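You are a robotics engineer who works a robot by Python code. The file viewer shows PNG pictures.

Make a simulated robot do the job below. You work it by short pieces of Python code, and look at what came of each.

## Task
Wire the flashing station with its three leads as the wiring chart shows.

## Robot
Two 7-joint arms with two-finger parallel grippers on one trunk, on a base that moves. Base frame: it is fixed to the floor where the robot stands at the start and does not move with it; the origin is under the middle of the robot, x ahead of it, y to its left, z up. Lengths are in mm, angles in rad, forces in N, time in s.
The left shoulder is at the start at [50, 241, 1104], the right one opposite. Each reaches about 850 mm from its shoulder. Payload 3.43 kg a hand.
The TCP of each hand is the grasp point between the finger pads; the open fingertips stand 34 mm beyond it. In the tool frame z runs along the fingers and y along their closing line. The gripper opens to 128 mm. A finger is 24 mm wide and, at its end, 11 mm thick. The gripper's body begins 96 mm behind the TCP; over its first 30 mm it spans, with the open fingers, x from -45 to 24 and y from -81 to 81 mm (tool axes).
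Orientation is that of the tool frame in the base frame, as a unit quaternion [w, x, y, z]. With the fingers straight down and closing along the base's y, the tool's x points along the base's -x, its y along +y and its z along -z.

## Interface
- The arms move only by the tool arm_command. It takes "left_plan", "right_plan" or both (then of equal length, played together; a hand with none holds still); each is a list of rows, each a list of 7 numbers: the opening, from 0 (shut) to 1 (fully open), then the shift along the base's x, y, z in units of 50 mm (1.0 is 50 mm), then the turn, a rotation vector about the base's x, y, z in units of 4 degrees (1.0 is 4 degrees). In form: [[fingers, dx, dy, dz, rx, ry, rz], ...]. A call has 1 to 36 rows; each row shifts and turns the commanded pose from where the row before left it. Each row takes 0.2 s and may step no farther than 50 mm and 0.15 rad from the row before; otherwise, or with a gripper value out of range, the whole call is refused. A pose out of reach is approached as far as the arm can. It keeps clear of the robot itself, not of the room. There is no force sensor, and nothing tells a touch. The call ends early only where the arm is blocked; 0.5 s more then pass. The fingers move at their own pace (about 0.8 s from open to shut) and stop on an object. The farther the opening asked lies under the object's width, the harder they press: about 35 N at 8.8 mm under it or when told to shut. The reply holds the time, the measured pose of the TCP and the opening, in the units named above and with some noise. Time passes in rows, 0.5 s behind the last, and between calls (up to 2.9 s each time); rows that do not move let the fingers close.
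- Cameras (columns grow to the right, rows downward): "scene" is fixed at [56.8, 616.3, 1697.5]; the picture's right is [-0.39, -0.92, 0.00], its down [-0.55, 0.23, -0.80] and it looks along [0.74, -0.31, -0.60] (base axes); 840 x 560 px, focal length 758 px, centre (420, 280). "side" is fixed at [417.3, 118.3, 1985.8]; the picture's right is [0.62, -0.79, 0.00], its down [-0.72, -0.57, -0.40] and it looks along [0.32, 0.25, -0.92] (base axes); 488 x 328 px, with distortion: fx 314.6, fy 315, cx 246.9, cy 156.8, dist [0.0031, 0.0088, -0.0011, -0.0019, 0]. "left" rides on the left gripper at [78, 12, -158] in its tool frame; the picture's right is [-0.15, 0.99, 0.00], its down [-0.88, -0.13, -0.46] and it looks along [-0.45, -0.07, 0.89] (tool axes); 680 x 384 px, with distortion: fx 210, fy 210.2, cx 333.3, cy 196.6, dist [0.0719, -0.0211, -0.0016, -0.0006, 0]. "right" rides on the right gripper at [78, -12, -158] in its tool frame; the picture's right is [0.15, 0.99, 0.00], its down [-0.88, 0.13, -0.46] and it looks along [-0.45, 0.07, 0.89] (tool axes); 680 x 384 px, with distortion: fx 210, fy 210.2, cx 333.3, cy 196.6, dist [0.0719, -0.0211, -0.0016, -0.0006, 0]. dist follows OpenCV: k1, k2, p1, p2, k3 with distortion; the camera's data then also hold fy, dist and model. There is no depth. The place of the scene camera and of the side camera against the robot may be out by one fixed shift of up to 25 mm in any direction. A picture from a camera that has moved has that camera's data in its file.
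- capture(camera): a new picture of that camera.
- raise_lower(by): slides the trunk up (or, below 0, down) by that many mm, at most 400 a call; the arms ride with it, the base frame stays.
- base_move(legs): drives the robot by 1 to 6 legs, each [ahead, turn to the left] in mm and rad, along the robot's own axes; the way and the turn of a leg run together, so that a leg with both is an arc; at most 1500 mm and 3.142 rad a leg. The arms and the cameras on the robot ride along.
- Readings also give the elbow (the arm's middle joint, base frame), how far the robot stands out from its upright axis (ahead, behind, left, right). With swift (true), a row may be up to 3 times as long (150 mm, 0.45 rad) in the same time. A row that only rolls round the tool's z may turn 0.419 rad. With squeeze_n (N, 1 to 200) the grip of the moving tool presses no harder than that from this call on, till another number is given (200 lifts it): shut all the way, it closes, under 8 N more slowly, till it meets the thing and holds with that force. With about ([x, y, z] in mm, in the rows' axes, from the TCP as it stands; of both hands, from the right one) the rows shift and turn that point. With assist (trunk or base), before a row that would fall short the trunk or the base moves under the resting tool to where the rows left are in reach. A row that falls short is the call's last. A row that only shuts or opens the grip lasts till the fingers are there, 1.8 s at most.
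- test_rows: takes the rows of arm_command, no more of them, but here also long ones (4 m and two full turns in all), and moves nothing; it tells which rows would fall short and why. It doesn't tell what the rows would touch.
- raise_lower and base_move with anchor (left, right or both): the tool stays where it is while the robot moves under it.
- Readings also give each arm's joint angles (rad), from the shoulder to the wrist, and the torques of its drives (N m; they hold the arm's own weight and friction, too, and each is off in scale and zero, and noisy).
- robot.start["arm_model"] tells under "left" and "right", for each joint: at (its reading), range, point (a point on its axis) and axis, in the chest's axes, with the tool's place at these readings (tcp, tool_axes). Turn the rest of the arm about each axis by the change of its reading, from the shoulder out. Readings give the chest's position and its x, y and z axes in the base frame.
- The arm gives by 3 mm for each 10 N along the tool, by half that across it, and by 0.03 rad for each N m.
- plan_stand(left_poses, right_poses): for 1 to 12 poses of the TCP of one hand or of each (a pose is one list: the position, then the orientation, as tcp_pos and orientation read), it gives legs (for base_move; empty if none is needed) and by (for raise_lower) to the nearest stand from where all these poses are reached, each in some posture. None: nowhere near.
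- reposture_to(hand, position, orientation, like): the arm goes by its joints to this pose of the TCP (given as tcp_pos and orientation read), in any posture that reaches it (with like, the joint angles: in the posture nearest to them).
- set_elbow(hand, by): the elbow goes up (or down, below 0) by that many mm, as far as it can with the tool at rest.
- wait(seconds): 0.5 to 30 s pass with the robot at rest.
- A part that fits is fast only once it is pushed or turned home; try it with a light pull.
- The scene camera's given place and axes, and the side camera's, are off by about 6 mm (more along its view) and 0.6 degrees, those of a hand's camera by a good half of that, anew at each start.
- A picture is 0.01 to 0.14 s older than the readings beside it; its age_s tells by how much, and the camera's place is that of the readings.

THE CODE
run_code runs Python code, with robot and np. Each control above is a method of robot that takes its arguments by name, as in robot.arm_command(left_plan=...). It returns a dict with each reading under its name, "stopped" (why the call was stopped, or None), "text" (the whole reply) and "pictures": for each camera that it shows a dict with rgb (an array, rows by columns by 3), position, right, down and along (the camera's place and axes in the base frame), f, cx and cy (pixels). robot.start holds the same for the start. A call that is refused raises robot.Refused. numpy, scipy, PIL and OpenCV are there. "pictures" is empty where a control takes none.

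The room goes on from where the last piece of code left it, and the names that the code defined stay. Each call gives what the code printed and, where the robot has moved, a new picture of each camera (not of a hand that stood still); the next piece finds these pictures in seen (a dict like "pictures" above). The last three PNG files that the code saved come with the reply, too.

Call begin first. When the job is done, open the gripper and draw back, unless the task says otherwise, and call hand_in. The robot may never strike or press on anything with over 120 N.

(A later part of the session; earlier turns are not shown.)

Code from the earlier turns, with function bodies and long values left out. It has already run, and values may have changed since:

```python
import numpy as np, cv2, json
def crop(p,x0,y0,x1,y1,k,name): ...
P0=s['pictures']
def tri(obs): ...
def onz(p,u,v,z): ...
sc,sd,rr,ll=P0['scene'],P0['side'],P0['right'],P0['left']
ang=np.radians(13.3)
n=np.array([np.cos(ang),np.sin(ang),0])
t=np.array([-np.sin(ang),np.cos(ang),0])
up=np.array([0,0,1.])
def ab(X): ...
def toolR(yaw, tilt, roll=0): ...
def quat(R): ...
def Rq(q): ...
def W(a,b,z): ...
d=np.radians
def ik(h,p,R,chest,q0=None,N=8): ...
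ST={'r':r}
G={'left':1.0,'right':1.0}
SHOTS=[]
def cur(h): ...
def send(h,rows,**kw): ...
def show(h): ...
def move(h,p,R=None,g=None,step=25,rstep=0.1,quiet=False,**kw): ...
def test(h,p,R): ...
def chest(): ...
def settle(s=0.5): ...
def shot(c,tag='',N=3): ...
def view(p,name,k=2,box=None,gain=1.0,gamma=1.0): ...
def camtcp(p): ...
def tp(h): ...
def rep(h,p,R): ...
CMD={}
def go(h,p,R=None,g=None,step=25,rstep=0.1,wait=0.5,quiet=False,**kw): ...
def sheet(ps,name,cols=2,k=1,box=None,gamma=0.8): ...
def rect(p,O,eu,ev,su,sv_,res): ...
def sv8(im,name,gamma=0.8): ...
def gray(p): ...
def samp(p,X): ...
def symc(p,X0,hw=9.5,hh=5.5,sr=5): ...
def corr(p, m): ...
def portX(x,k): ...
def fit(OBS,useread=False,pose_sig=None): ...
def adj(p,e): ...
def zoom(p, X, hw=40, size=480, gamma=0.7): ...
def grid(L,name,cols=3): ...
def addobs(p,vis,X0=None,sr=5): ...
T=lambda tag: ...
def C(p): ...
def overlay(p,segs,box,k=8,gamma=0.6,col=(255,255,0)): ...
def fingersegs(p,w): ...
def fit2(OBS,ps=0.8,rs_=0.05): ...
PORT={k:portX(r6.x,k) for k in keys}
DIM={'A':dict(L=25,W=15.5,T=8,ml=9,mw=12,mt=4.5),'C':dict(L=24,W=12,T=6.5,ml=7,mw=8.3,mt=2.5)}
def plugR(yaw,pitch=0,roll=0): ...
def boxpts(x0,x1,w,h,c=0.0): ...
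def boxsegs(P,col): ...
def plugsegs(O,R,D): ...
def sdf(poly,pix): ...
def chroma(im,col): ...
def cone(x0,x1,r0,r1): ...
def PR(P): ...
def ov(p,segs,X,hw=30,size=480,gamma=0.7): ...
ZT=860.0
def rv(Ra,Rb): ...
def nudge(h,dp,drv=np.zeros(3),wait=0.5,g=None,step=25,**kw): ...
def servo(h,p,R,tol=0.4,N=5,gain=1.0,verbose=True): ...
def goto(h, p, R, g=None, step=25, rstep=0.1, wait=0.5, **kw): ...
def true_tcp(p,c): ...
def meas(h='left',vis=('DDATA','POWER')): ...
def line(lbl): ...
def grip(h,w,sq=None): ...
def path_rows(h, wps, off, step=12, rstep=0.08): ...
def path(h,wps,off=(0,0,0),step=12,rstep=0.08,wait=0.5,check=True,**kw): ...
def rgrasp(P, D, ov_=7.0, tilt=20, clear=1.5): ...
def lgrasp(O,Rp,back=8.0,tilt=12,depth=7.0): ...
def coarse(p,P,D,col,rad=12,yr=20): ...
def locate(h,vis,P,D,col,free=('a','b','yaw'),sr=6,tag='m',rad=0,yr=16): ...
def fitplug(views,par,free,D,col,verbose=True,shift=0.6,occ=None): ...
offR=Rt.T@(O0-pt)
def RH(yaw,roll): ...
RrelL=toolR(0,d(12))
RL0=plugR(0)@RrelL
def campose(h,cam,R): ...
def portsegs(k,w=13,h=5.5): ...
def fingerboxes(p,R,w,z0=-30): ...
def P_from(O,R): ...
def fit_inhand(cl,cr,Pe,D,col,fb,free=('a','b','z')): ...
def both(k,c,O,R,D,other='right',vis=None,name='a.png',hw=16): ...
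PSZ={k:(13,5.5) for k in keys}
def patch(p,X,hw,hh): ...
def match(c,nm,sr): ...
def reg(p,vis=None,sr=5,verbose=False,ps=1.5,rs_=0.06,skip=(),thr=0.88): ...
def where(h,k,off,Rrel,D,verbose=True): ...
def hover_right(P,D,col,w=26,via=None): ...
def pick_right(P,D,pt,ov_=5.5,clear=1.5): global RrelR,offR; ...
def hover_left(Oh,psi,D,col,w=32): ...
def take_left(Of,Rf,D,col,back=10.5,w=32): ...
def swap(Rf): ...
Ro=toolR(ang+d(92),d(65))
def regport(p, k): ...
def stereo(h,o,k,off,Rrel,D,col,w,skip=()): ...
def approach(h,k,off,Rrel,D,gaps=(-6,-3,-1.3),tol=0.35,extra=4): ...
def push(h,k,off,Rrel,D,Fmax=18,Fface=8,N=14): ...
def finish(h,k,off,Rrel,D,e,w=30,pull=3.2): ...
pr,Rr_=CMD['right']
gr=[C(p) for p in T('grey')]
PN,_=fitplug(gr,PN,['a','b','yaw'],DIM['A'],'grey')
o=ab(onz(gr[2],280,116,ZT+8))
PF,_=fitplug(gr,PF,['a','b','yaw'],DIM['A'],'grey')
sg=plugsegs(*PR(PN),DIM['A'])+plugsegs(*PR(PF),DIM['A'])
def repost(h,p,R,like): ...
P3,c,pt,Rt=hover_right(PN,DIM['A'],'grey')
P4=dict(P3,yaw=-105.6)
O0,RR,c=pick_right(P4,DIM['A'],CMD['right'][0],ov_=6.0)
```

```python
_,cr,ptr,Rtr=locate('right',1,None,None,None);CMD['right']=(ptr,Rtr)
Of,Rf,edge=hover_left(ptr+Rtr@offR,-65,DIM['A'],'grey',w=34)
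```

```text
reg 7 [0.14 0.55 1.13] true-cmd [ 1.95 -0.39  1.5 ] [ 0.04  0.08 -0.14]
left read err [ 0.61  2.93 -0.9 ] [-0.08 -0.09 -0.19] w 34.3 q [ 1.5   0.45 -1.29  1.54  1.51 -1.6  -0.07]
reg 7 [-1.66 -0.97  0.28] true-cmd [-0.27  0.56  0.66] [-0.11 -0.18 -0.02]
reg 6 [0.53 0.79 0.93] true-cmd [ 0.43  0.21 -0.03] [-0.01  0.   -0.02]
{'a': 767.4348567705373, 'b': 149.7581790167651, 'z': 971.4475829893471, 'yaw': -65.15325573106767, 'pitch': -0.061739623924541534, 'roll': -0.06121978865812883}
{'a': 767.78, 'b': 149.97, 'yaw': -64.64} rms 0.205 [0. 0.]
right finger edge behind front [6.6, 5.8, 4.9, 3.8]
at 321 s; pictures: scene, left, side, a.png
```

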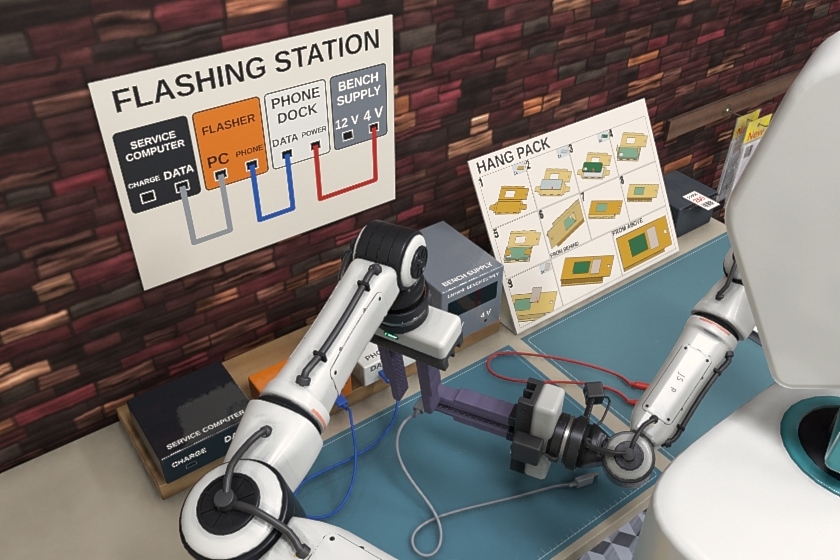

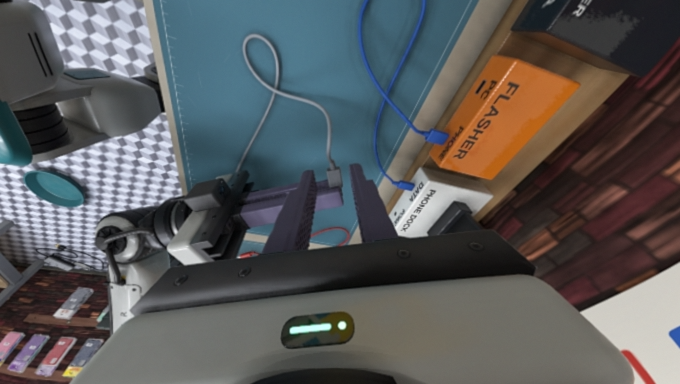

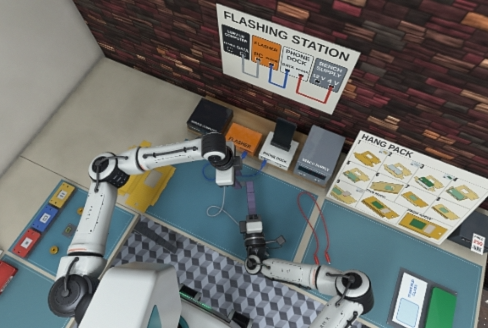

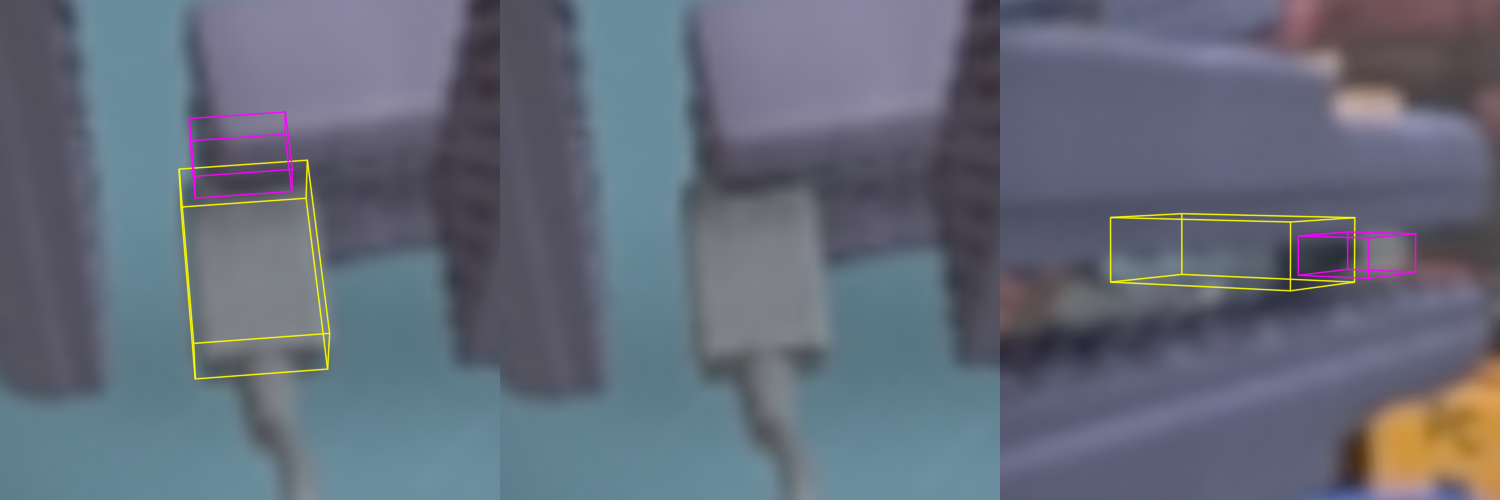

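```python
offL,Og,Rg_,cl0=take_left(Of,Rf,DIM['A'],'grey',back=10.0,w=34)
if abs(offL[1])<1 and -26<offL[0]<-20:
    swap(Rf)
    _,cl,ptl,Rtl=locate('left',1,None,None,None);_,cr,ptr,Rtr=locate('right',1,None,None,None)
    offL=np.array([offL[0]+1.7,0.22,offL[2]-0.6]);O1=ptl+Rtl@offL;R1=Rtl@RrelL.T;print(offL)
    sg=plugsegs(O1,R1,DIM['A'])
    grid([ov(x,sg,O1-R1[:,0]*5,22,600) for x in(cl,cr)]+[zoom(x,O1-R1[:,0]*5,22,600) for x in(cl,cr)],'a.png',2)
```

```text
left read err [0.74 0.82 0.51] [ 0.06  0.39 -0.18] w 34.3 q [ 1.46  0.42 -1.34  1.51  1.48 -1.54 -0.08]
reg 8 [-0.52 -0.2   0.4 ] true-cmd [-0.32  0.49  0.82] [ 0.12  0.24 -0.12]
reg 7 [0.16 0.53 1.  ] true-cmd [0.05 0.08 0.1 ] [ 0.01  0.   -0.  ]
{'a': 767.76, 'b': 150.16} rms 0.252 [-0. -0.]
plug in left tool [-22.11   0.28  29.88]
left width 15.2
right width 29.8
left width 14.7
right read err [ 3.02 -1.41 -0.92] [ 0.11  0.03 -0.17] w 29.8 q [ 1.34  0.5  -2.19  2.04 -0.73 -1.29  0.54]
right width 69.9
reg 8 [-0.54 -0.18  0.39] true-cmd [-0.4   0.5   0.61] [ 0.11  0.26 -0.12]
reg 8 [-0.17  0.8   0.76] true-cmd [ 2.1   1.36 -0.81] [ 0.08  0.02 -0.05]
[-20.41   0.22  29.28]
at 330 s; pictures: scene, right, left, side, a.png
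```

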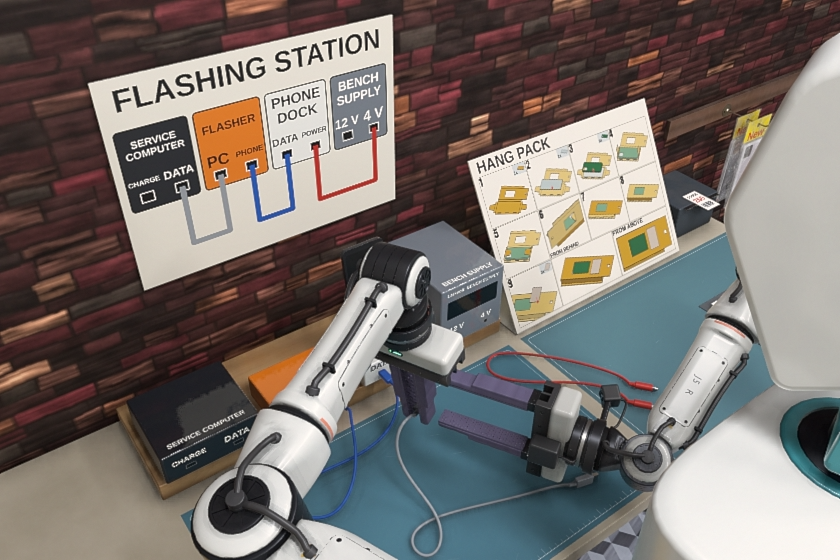

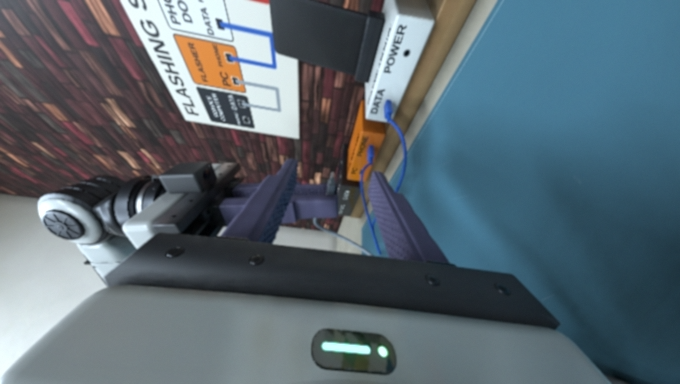

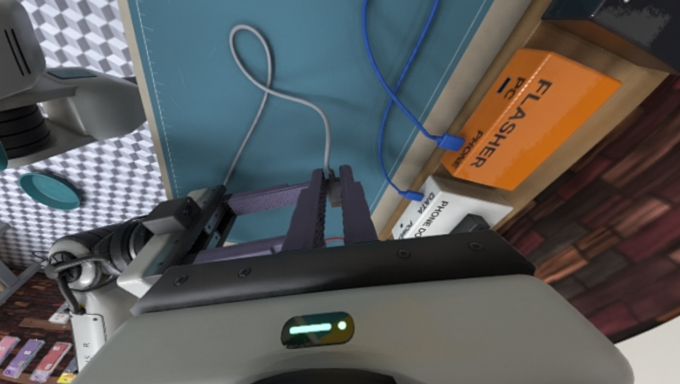

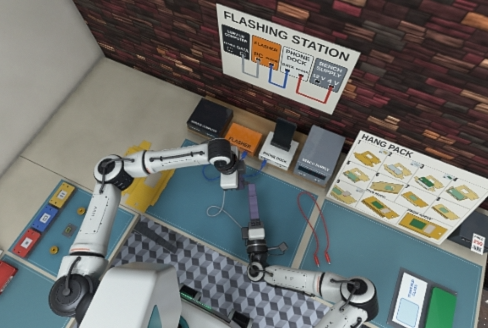

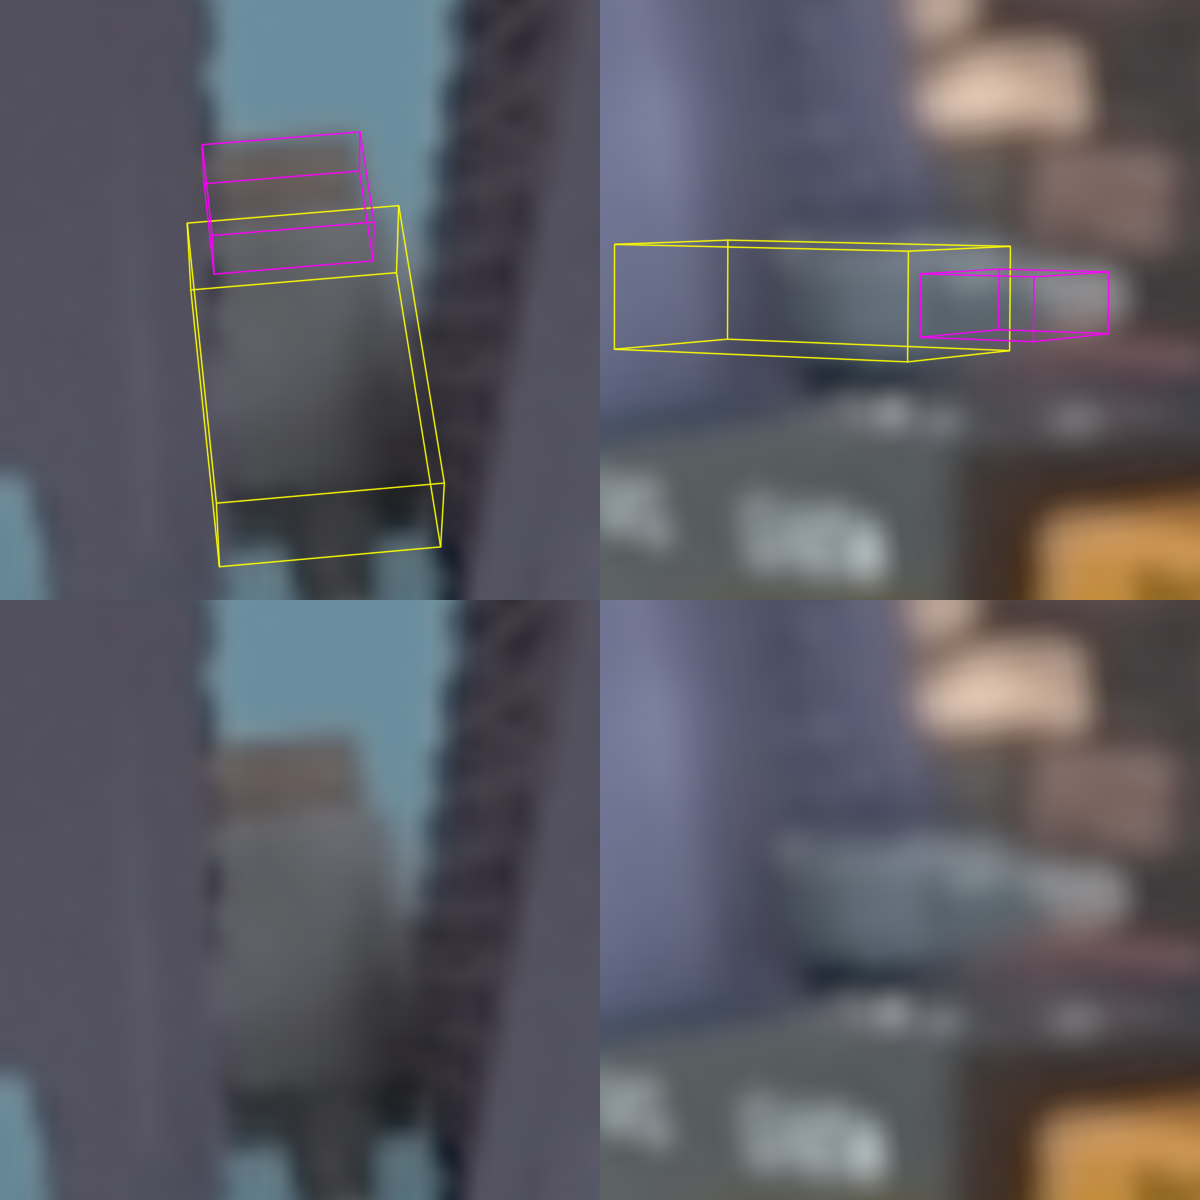

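```python
offL=offL+Rtl.T@(up*0.4-R1[:,0]*0.3);CMD['right']=(ptr,CMD['right'][1])
pr,Rr_=CMD['right']
path('right',[(pr-Rr_[:,2]*35+up*20-t*50,Rr_)],step=15)
G['right']=0.1
path('right',[(W(690,40,1000),toolR(ang+d(60),d(55)))],step=20,rstep=0.1)
k='CDATA'
path('left',[(W(790,260,965),plugR(d(-10))@RrelL),(W(830,360,945),RL0),(PORT[k]-n*45+up*8,RL0),(PORT[k]-n*22,RL0)],off=offL,step=12)
Ro=toolR(ang+d(85),d(62));po=campose('right',W(785,PORT[k]@t-175,958),Ro);print(ab(po))
rows,end=path_rows('right',[(po-t*80+up*25-n*20,Ro),(po,Ro)],(0,0,0),15,0.1);print(len(rows),robot.test_rows(right_plan=rows)['text'])
```

```text
right read err [ 0.13 -2.79 -1.53] [ 0.11  0.03 -0.17] w 69.9 q [ 1.29  0.81 -2.16  2.24 -0.9  -1.19  0.49]
right read err [-1.68 -1.93  1.5 ] [ 0.1   0.22 -0.13] w 12.9 q [ 2.02  0.95 -2.35  2.21  0.9  -0.18  0.71]
left read err [ 1.05 -0.53  0.57] [-0.13  0.08 -0.03] w 14.7 q [ 1.37  0.61 -1.36  1.22  1.27 -1.43  0.59]
[788.4  371.57 952.69]
24 every row is in reach
at 343 s; pictures: scene, right, left, side
```

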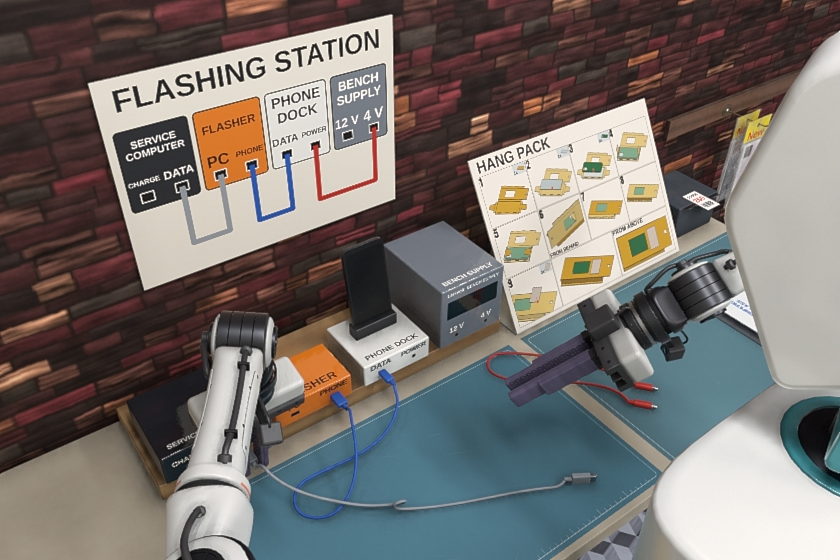

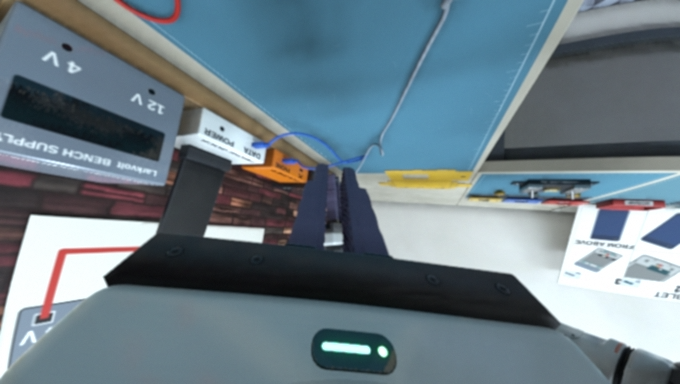

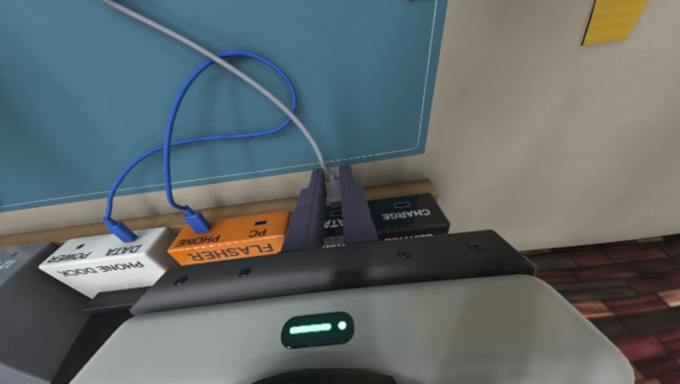

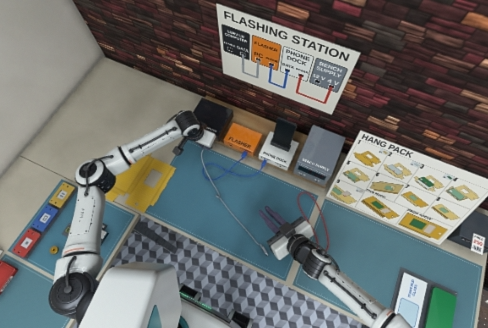

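```python
path('right',[(po-t*80+up*25-n*20,Ro),(po,Ro)],step=15,rstep=0.1);show('right')
def look2(h,o,k,off,Rrel,D,skip=(),hw=None,N=5):
    p=shot(h,'w',N);c=reg(p,sr=4,ps=2,skip=skip);pt,Rt=true_tcp(p,c);p2=shot(o,'w',N);c2=reg(p2,sr=4,ps=1.5,skip=skip,verbose=True,thr=0.88)
    O=pt+Rt@off;R=Rt@Rrel.T;print('model tip-port',ab(O+R[:,0]*D['ml']-PORT[k]),c['nob'])
    sg=plugsegs(O,R,D)+portsegs(k,*PSZ[k]);X=0.5*(PORT[k]+O)-n*2;hw=hw or max(14,0.5*np.linalg.norm(PORT[k]-O)+8)
    def st(im):
        lo,hi=np.percentile(im,[0.5,99.5]);return np.clip((im.astype(float)-lo)*235/(hi-lo)+10,0,255).astype(np.uint8)
    grid([ov(x,sg,X,hw,600) for x in(c,c2)]+[st(zoom(x,X,hw,600)) for x in(c,c2)],'a.png',2);print('px/mm',300/hw)
    return c,c2,pt,Rt
c,c2,pt,Rt=look2('left','right',k,offL,RrelL,DIM['A'])
```

```text
right read err [ 0.05 -2.96  0.61] [ 0.03  0.14 -0.18] w 12.9 q [ 1.59 -0.22 -2.27  0.81  0.39  0.52  1.45]
right ab [788.44 368.6  953.3 ] w 12.9 q [ 1.59 -0.22 -2.27  0.81  0.39  0.52  1.45] elb [ 588.32  -43.72 1195.6 ] t 349.0
[('CDATA_0', 0.96, [0.04, 0.02]), ('CDATA_1', 0.93, [-0.05, -0.03])] [-0.18  0.87 -0.56]
model tip-port [-11.36   0.1   -0.07] 4
px/mm 16.501775370329433
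at 349 s; pictures: scene, right, side, a.png
```

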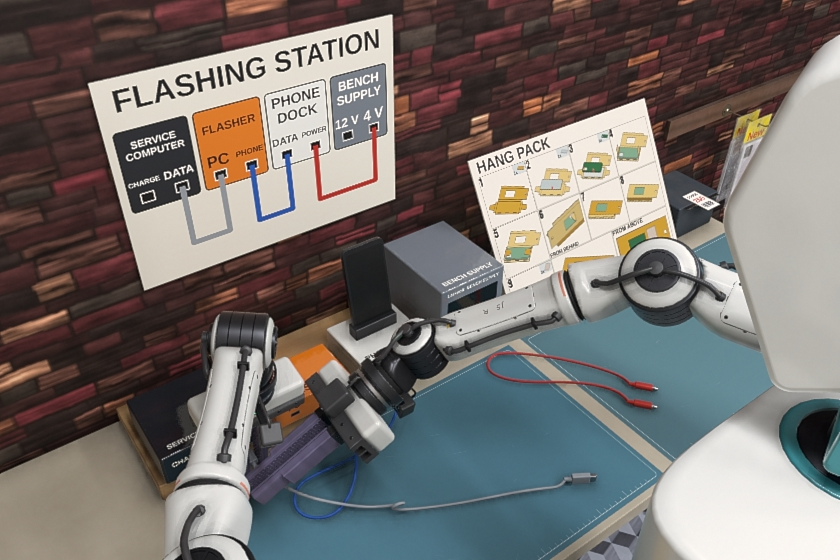

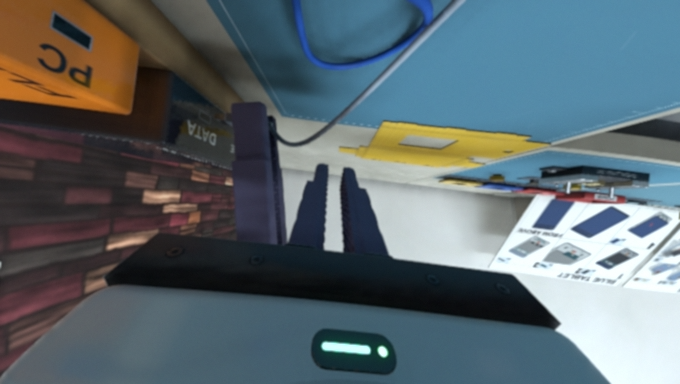

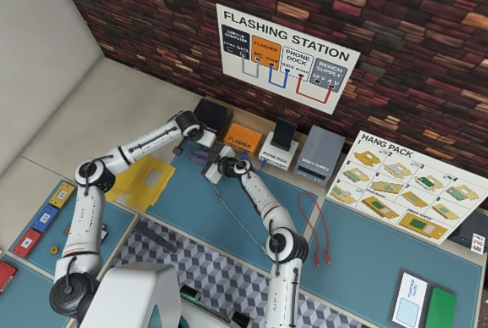

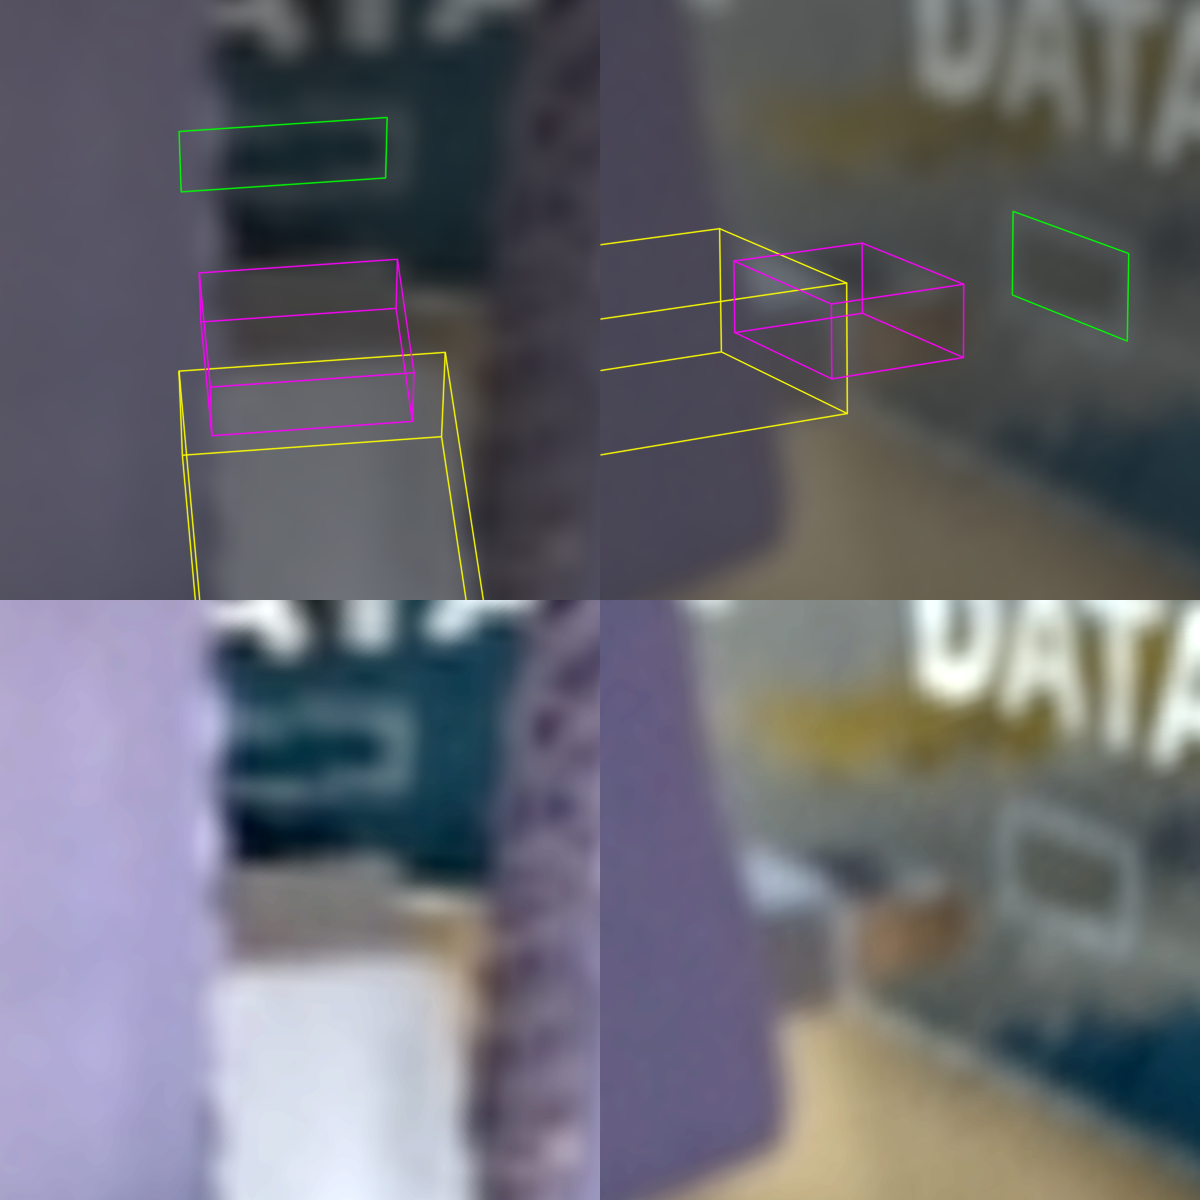

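```python
e,c,O,R=approach('left',k,offL,RrelL,DIM['A'],gaps=(-6,-3,-1.5))
c,c2,pt,Rt=look2('left','right',k,offL,RrelL,DIM['A'],skip=(k,))
_=reg(SHOTS[-2],sr=4,ps=2,skip=(k,),verbose=True)
```

```text
tip-port [-11.36   0.1   -0.06] ypr [-0.15  0.01 -0.08] n 4 lag [ 1.63  0.22 -0.07] tq [17.27  0.64  5.41  1.26 -0.25  0.24 -0.08]
tip-port [-6.43  0.79 -0.29] ypr [-0.17 -0.08 -0.14] n 4 lag [ 1.24  1.04 -0.29] tq [16.97 -0.17  5.03  0.82 -0.21  0.27 -0.05]
tip-port [-3.8  -0.08 -0.27] ypr [-0.18 -0.04 -0.15] n 5 lag [ 0.43  0.81 -0.53] tq [16.82  0.64  5.04  1.06 -0.22  0.25 -0.06]
tip-port [-2.47 -0.01  0.71] ypr [-0.13  0.01 -0.06] n 4 lag [-0.56  0.75  0.2 ] tq [17.14  0.52  5.06  1.13 -0.23  0.26 -0.05]
tip-port [-1.2   0.35  0.21] ypr [-0.22  0.01 -0.14] n 6 lag [0.22 1.19 0.12] tq [16.39  0.5   4.95  1.25 -0.2   0.36 -0.09]
[('CDATA_1', 0.93, [0.0, -0.0])] [-0.48  0.21 -0.4 ]
model tip-port [-1.2   0.35  0.2 ] 6
px/mm 21.428571428571427
[('CHG_0', 0.92, [-0.1, 0.01]), ('CHG_1', 0.95, [-0.04, -0.02]), ('CHG', 0.89, [0.27, 0.08]), ('PC', 0.95, [0.63, 0.03]), ('PHONE_0', 0.9, [-0.11, -0.12]), ('PHONE_1', 0.93, [0.04, 0.01])] [ 1.11  1.32 -0.4 ]
at 353 s; pictures: scene, left, side, a.png
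```

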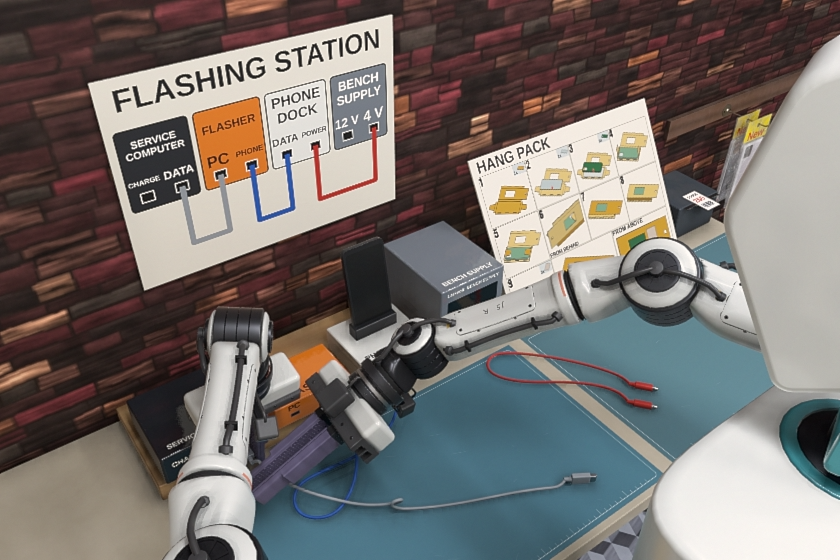

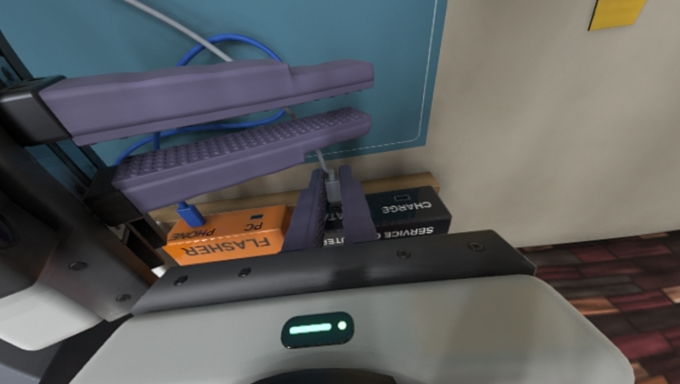

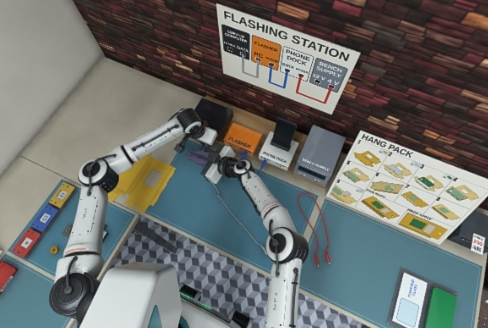

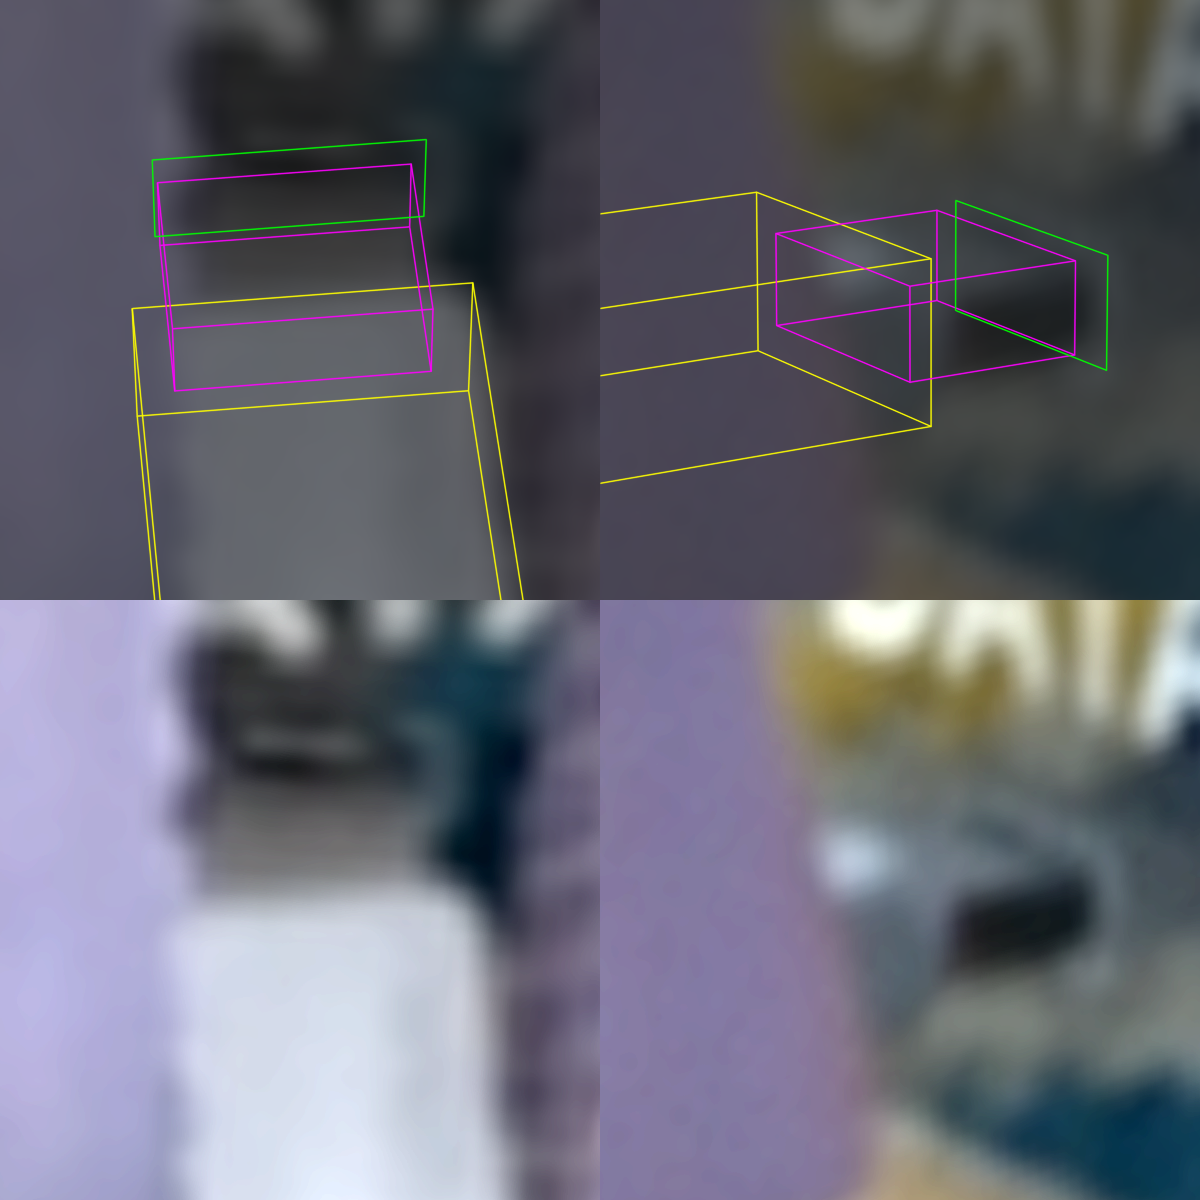

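```python
nudge('left',-t*0.25,wait=0)
ok,e,c,O,R=push('left',k,offL,RrelL,DIM['A']);print(ok)
if ok:
    finish('left',k,offL,RrelL,DIM['A'],e)
    pl=shot('left','m',4);cl=reg(pl,skip=(k,));b=reg(shot('right','m',4),skip=(k,))
    grid([zoom(x,PORT[k]-n*12,28,600,gamma=0.55) for x in(cl,b)],'a.png',2)
else: look2('left','right',k,offL,RrelL,DIM['A'],skip=(k,))
```

```text
tip-port [0.15 0.32 0.23] ypr [-0.13 -0.23 -0.08] n 5 lag [-0.33  1.33  0.29] tq [17.63  0.06  5.48  0.74 -0.58  0.87 -0.04]
     F~2.5
tip-port [0.65 0.24 0.17] ypr [-0.11 -0.3  -0.11] n 5 lag [-1.8   1.25  0.27] tq [17.85  0.16  5.54  0.64 -0.7   1.05 -0.04]
     F~3.3
tip-port [1.36 0.22 0.1 ] ypr [-0.38 -0.53 -0.25] n 5 lag [-2.99  1.45  0.34] tq [18.72  0.78  5.47 -0.1  -1.32  1.47 -0.01]
     F~6.0
tip-port [ 3.02 -0.06  0.15] ypr [-0.29 -0.69 -0.16] n 5 lag [-3.27  1.08  0.49] tq [19.43  0.8   5.87  0.06 -1.51  2.31 -0.05]
     F~8.8
tip-port [ 5.58 -0.04  0.12] ypr [-0.41 -0.51 -0.27] n 5 lag [-2.78  1.22  0.35] tq [18.26  1.11  5.13 -0.26 -1.5   1.84  0.  ]
     F~7.4
tip-port [ 5.97 -0.11  0.25] ypr [-0.31 -0.71 -0.23] n 5 lag [-4.31  1.07  0.61] tq [19.1   1.25  5.72 -0.34 -1.63  1.94  0.  ]
     F~8.0
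tip-port [ 7.55 -0.16  0.27] ypr [-0.14 -0.62 -0.1 ] n 5 lag [-4.77  0.86  0.57] tq [19.12  0.08  5.44  0.03 -1.27  2.07 -0.05]
     F~7.6
tip-port [ 7.61 -0.14  0.22] ypr [-0.31 -1.07 -0.24] n 5 lag [-6.51  1.05  0.78] tq [20.41  1.13  5.81 -0.58 -2.07  2.8  -0.04]
     F~11.5
tip-port [ 7.67 -0.15  0.28] ypr [-0.29 -1.13 -0.18] n 5 lag [-8.42  1.    0.89] tq [20.89  1.08  6.01 -1.34 -2.69  4.17 -0.08]
     F~17.0
True
tip-port [ 7.67 -0.15  0.28] ypr [-0.29 -1.13 -0.18] n 5 lag [-8.42  1.    0.89] tq [20.89  1.08  6.01 -1.34 -2.69  4.17 -0.08]
tip-port [ 7.63 -0.1   0.25] ypr [-0.43  0.28 -0.38] n 5 lag [2.57 1.21 0.01] tq [16.12  2.24  4.04  0.73 -0.29 -1.22  0.01]
pulled out by 0.04
tip-port [ 7.61 -0.09  0.25] ypr [-0.36 -0.71 -0.23] n 5 lag [-4.11  1.12  0.6 ] tq [19.48  1.75  5.3  -0.52 -1.89  2.2   0.  ]
tip-port [ 7.63 -0.11  0.24] ypr [-0.39 -0.31 -0.28] n 5 lag [-0.64  1.14  0.36] tq [17.82  2.04  4.79  0.02 -1.05  0.4   0.  ]
left width 29.5
at 373 s; pictures: scene, left, side, a.png
```

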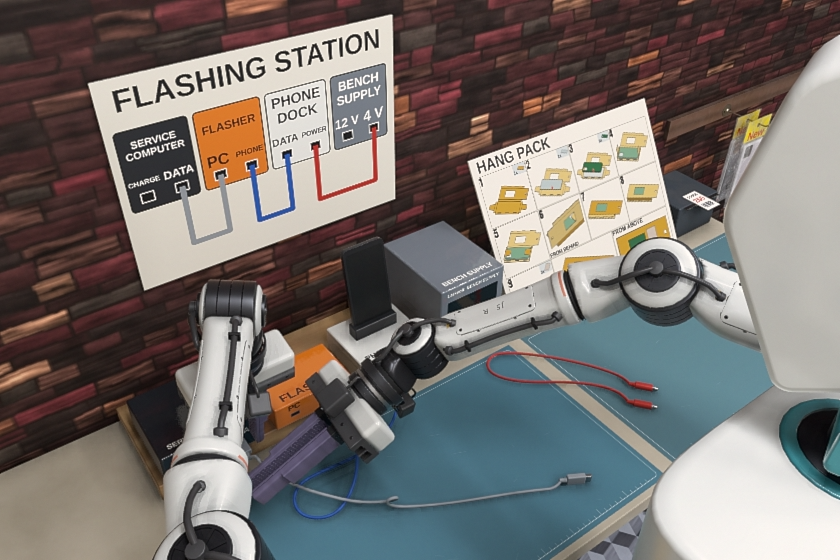

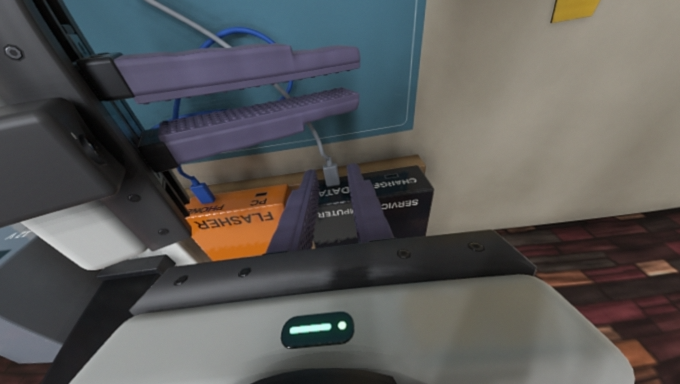

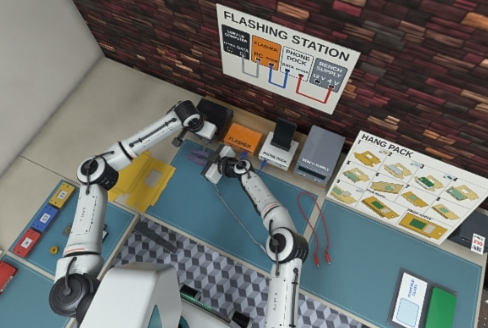

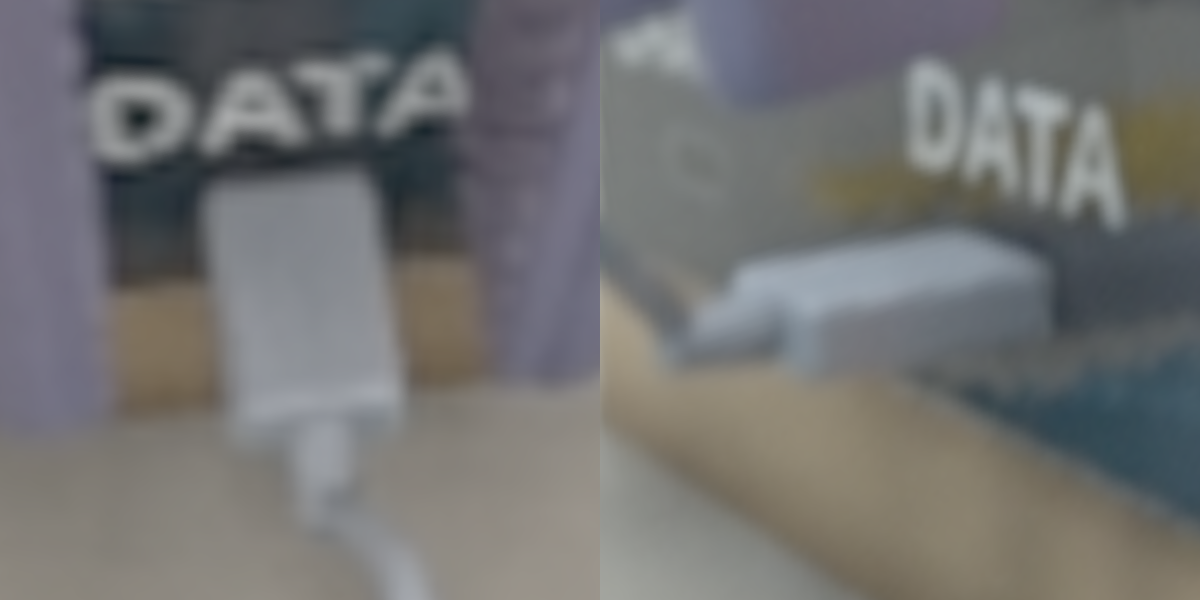

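```python
pr,Rr_=CMD['right']
path('right',[(pr-t*100+up*35-n*30,Ro),(W(740,120,990),toolR(ang+d(70),d(60))),(W(700,20,995),toolR(ang+d(48),d(50)))],step=20,rstep=0.1)
path('right',[(W(640,10,970),toolR(ang+d(55),d(15)))],step=20,rstep=0.1)
path('left',[(W(830,380,1010),toolR(ang+d(-15),d(12))),(W(700,370,1040),toolR(ang+d(-60),d(12)))],step=25,rstep=0.1)
grip('right',40)
b=reg(shot('right','m',4));sc2=robot.capture(camera='scene')['pictures']['scene']
print(ab(onz(sc2,585,478,868)),ab(onz(sc,593,477,868)),PF)
view(b,'a.png',2)
```

```text
right read err [-0.7  -4.15  0.5 ] [ 0.14  0.17 -0.03] w 12.9 q [ 2.19  0.85 -2.5   2.27  0.53 -0.33  1.32]
right read err [-0.27 -3.19  0.3 ] [ 0.04 -0.08 -0.25] w 12.9 q [ 2.21  0.59 -2.33  2.15  1.74 -0.77  0.41]
left read err [-0.52  2.17  0.  ] [-0.32  0.26 -0.13] w 29.5 q [ 1.46  1.02 -1.21  1.85  1.64 -1.64 -0.23]
right width 39.8
[594.65  19.9  868.  ] [589.44   9.96 868.  ] {'a': np.float64(596.5481833651436), 'b': np.float64(-2.661632084180089), 'z': 867.8, 'yaw': np.float64(-105.32531413359428), 'pitch': 0, 'roll': -90}
at 385 s; pictures: scene, right, left, side, a.png
```

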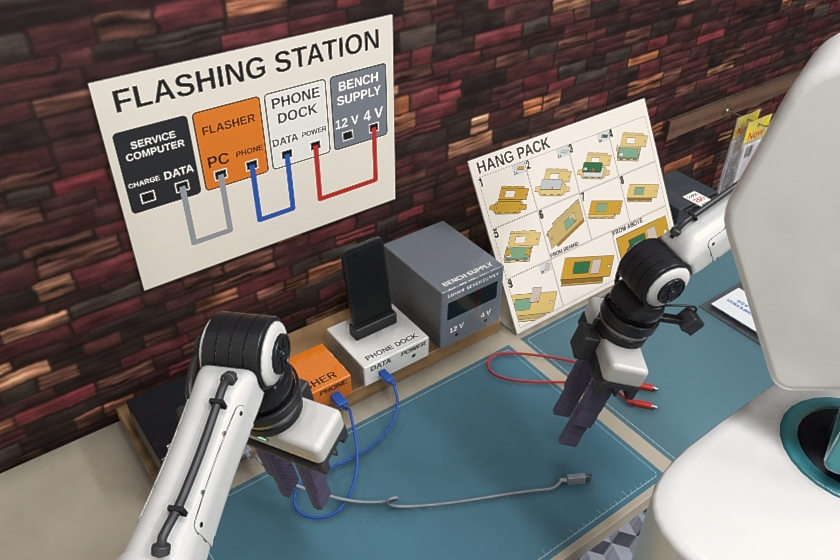

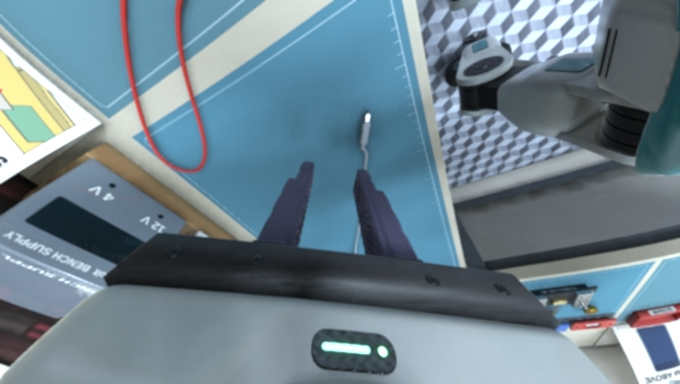

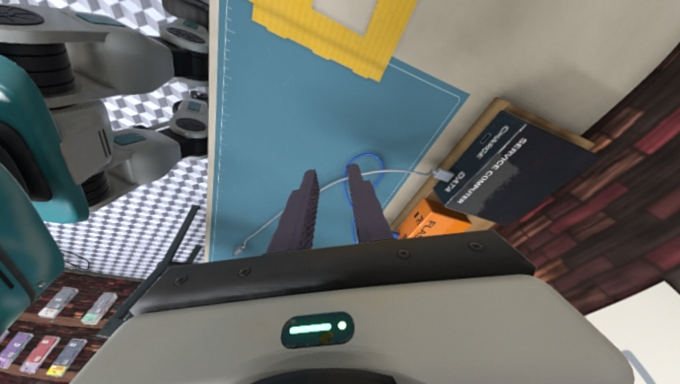

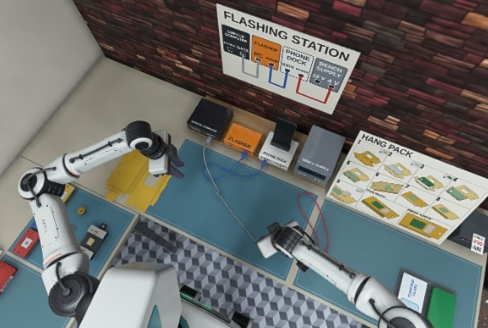

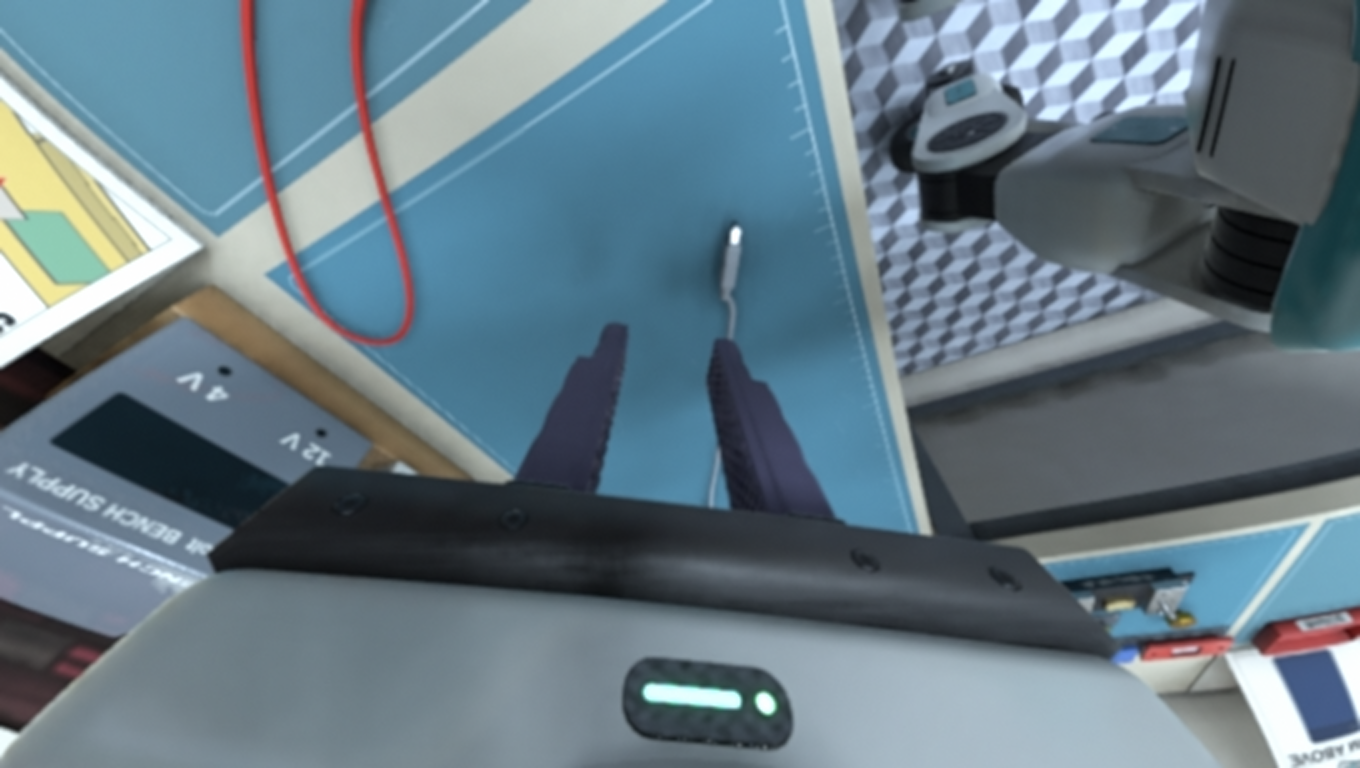

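```python
o=ab(onz(b,367,120,ZT+12));print(o)
PF2=coarse(b,dict(a=o[0],b=o[1],z=ZT+7.8,yaw=-118,pitch=0,roll=-90),DIM['A'],'grey',6,16)
PF2,_=fitplug([b],PF2,['a','b','yaw'],DIM['A'],'grey',shift=0.01)
pt,Rt=true_tcp(SHOTS[-1],b);print(ab(pt-CMD['right'][0]),b['nob']);CMD['right']=(0.5*(pt+CMD['right'][0]),CMD['right'][1])
P3,c,pt,Rt=hover_right(PF2,DIM['A'],'grey')
sc2=robot.capture(camera='scene')['pictures']['scene'];crop(sc2,280,440,480,540,5,'b.png')
```

```text
[600.24   3.71 872.  ]
{'a': 602.0, 'b': 7.03, 'yaw': -120.6} rms 0.247 [0. 0.]
[-0.8  -1.59 -1.58] 4
right read err [ 0.09 -1.9   3.28] [0.   0.02 0.12] w 26.0 q [ 2.    0.57 -2.22  2.17  1.62 -0.97  0.45]
reg 3 [-0.82  1.08  0.93] true-cmd [-1.2  -1.02  1.65] [-0.    0.1   0.25]
{'a': 600.62, 'b': 5.97, 'yaw': -120.22} rms 0.253 [-0.  0.]
at 388 s; pictures: scene, right, side, a.png, b.png
```

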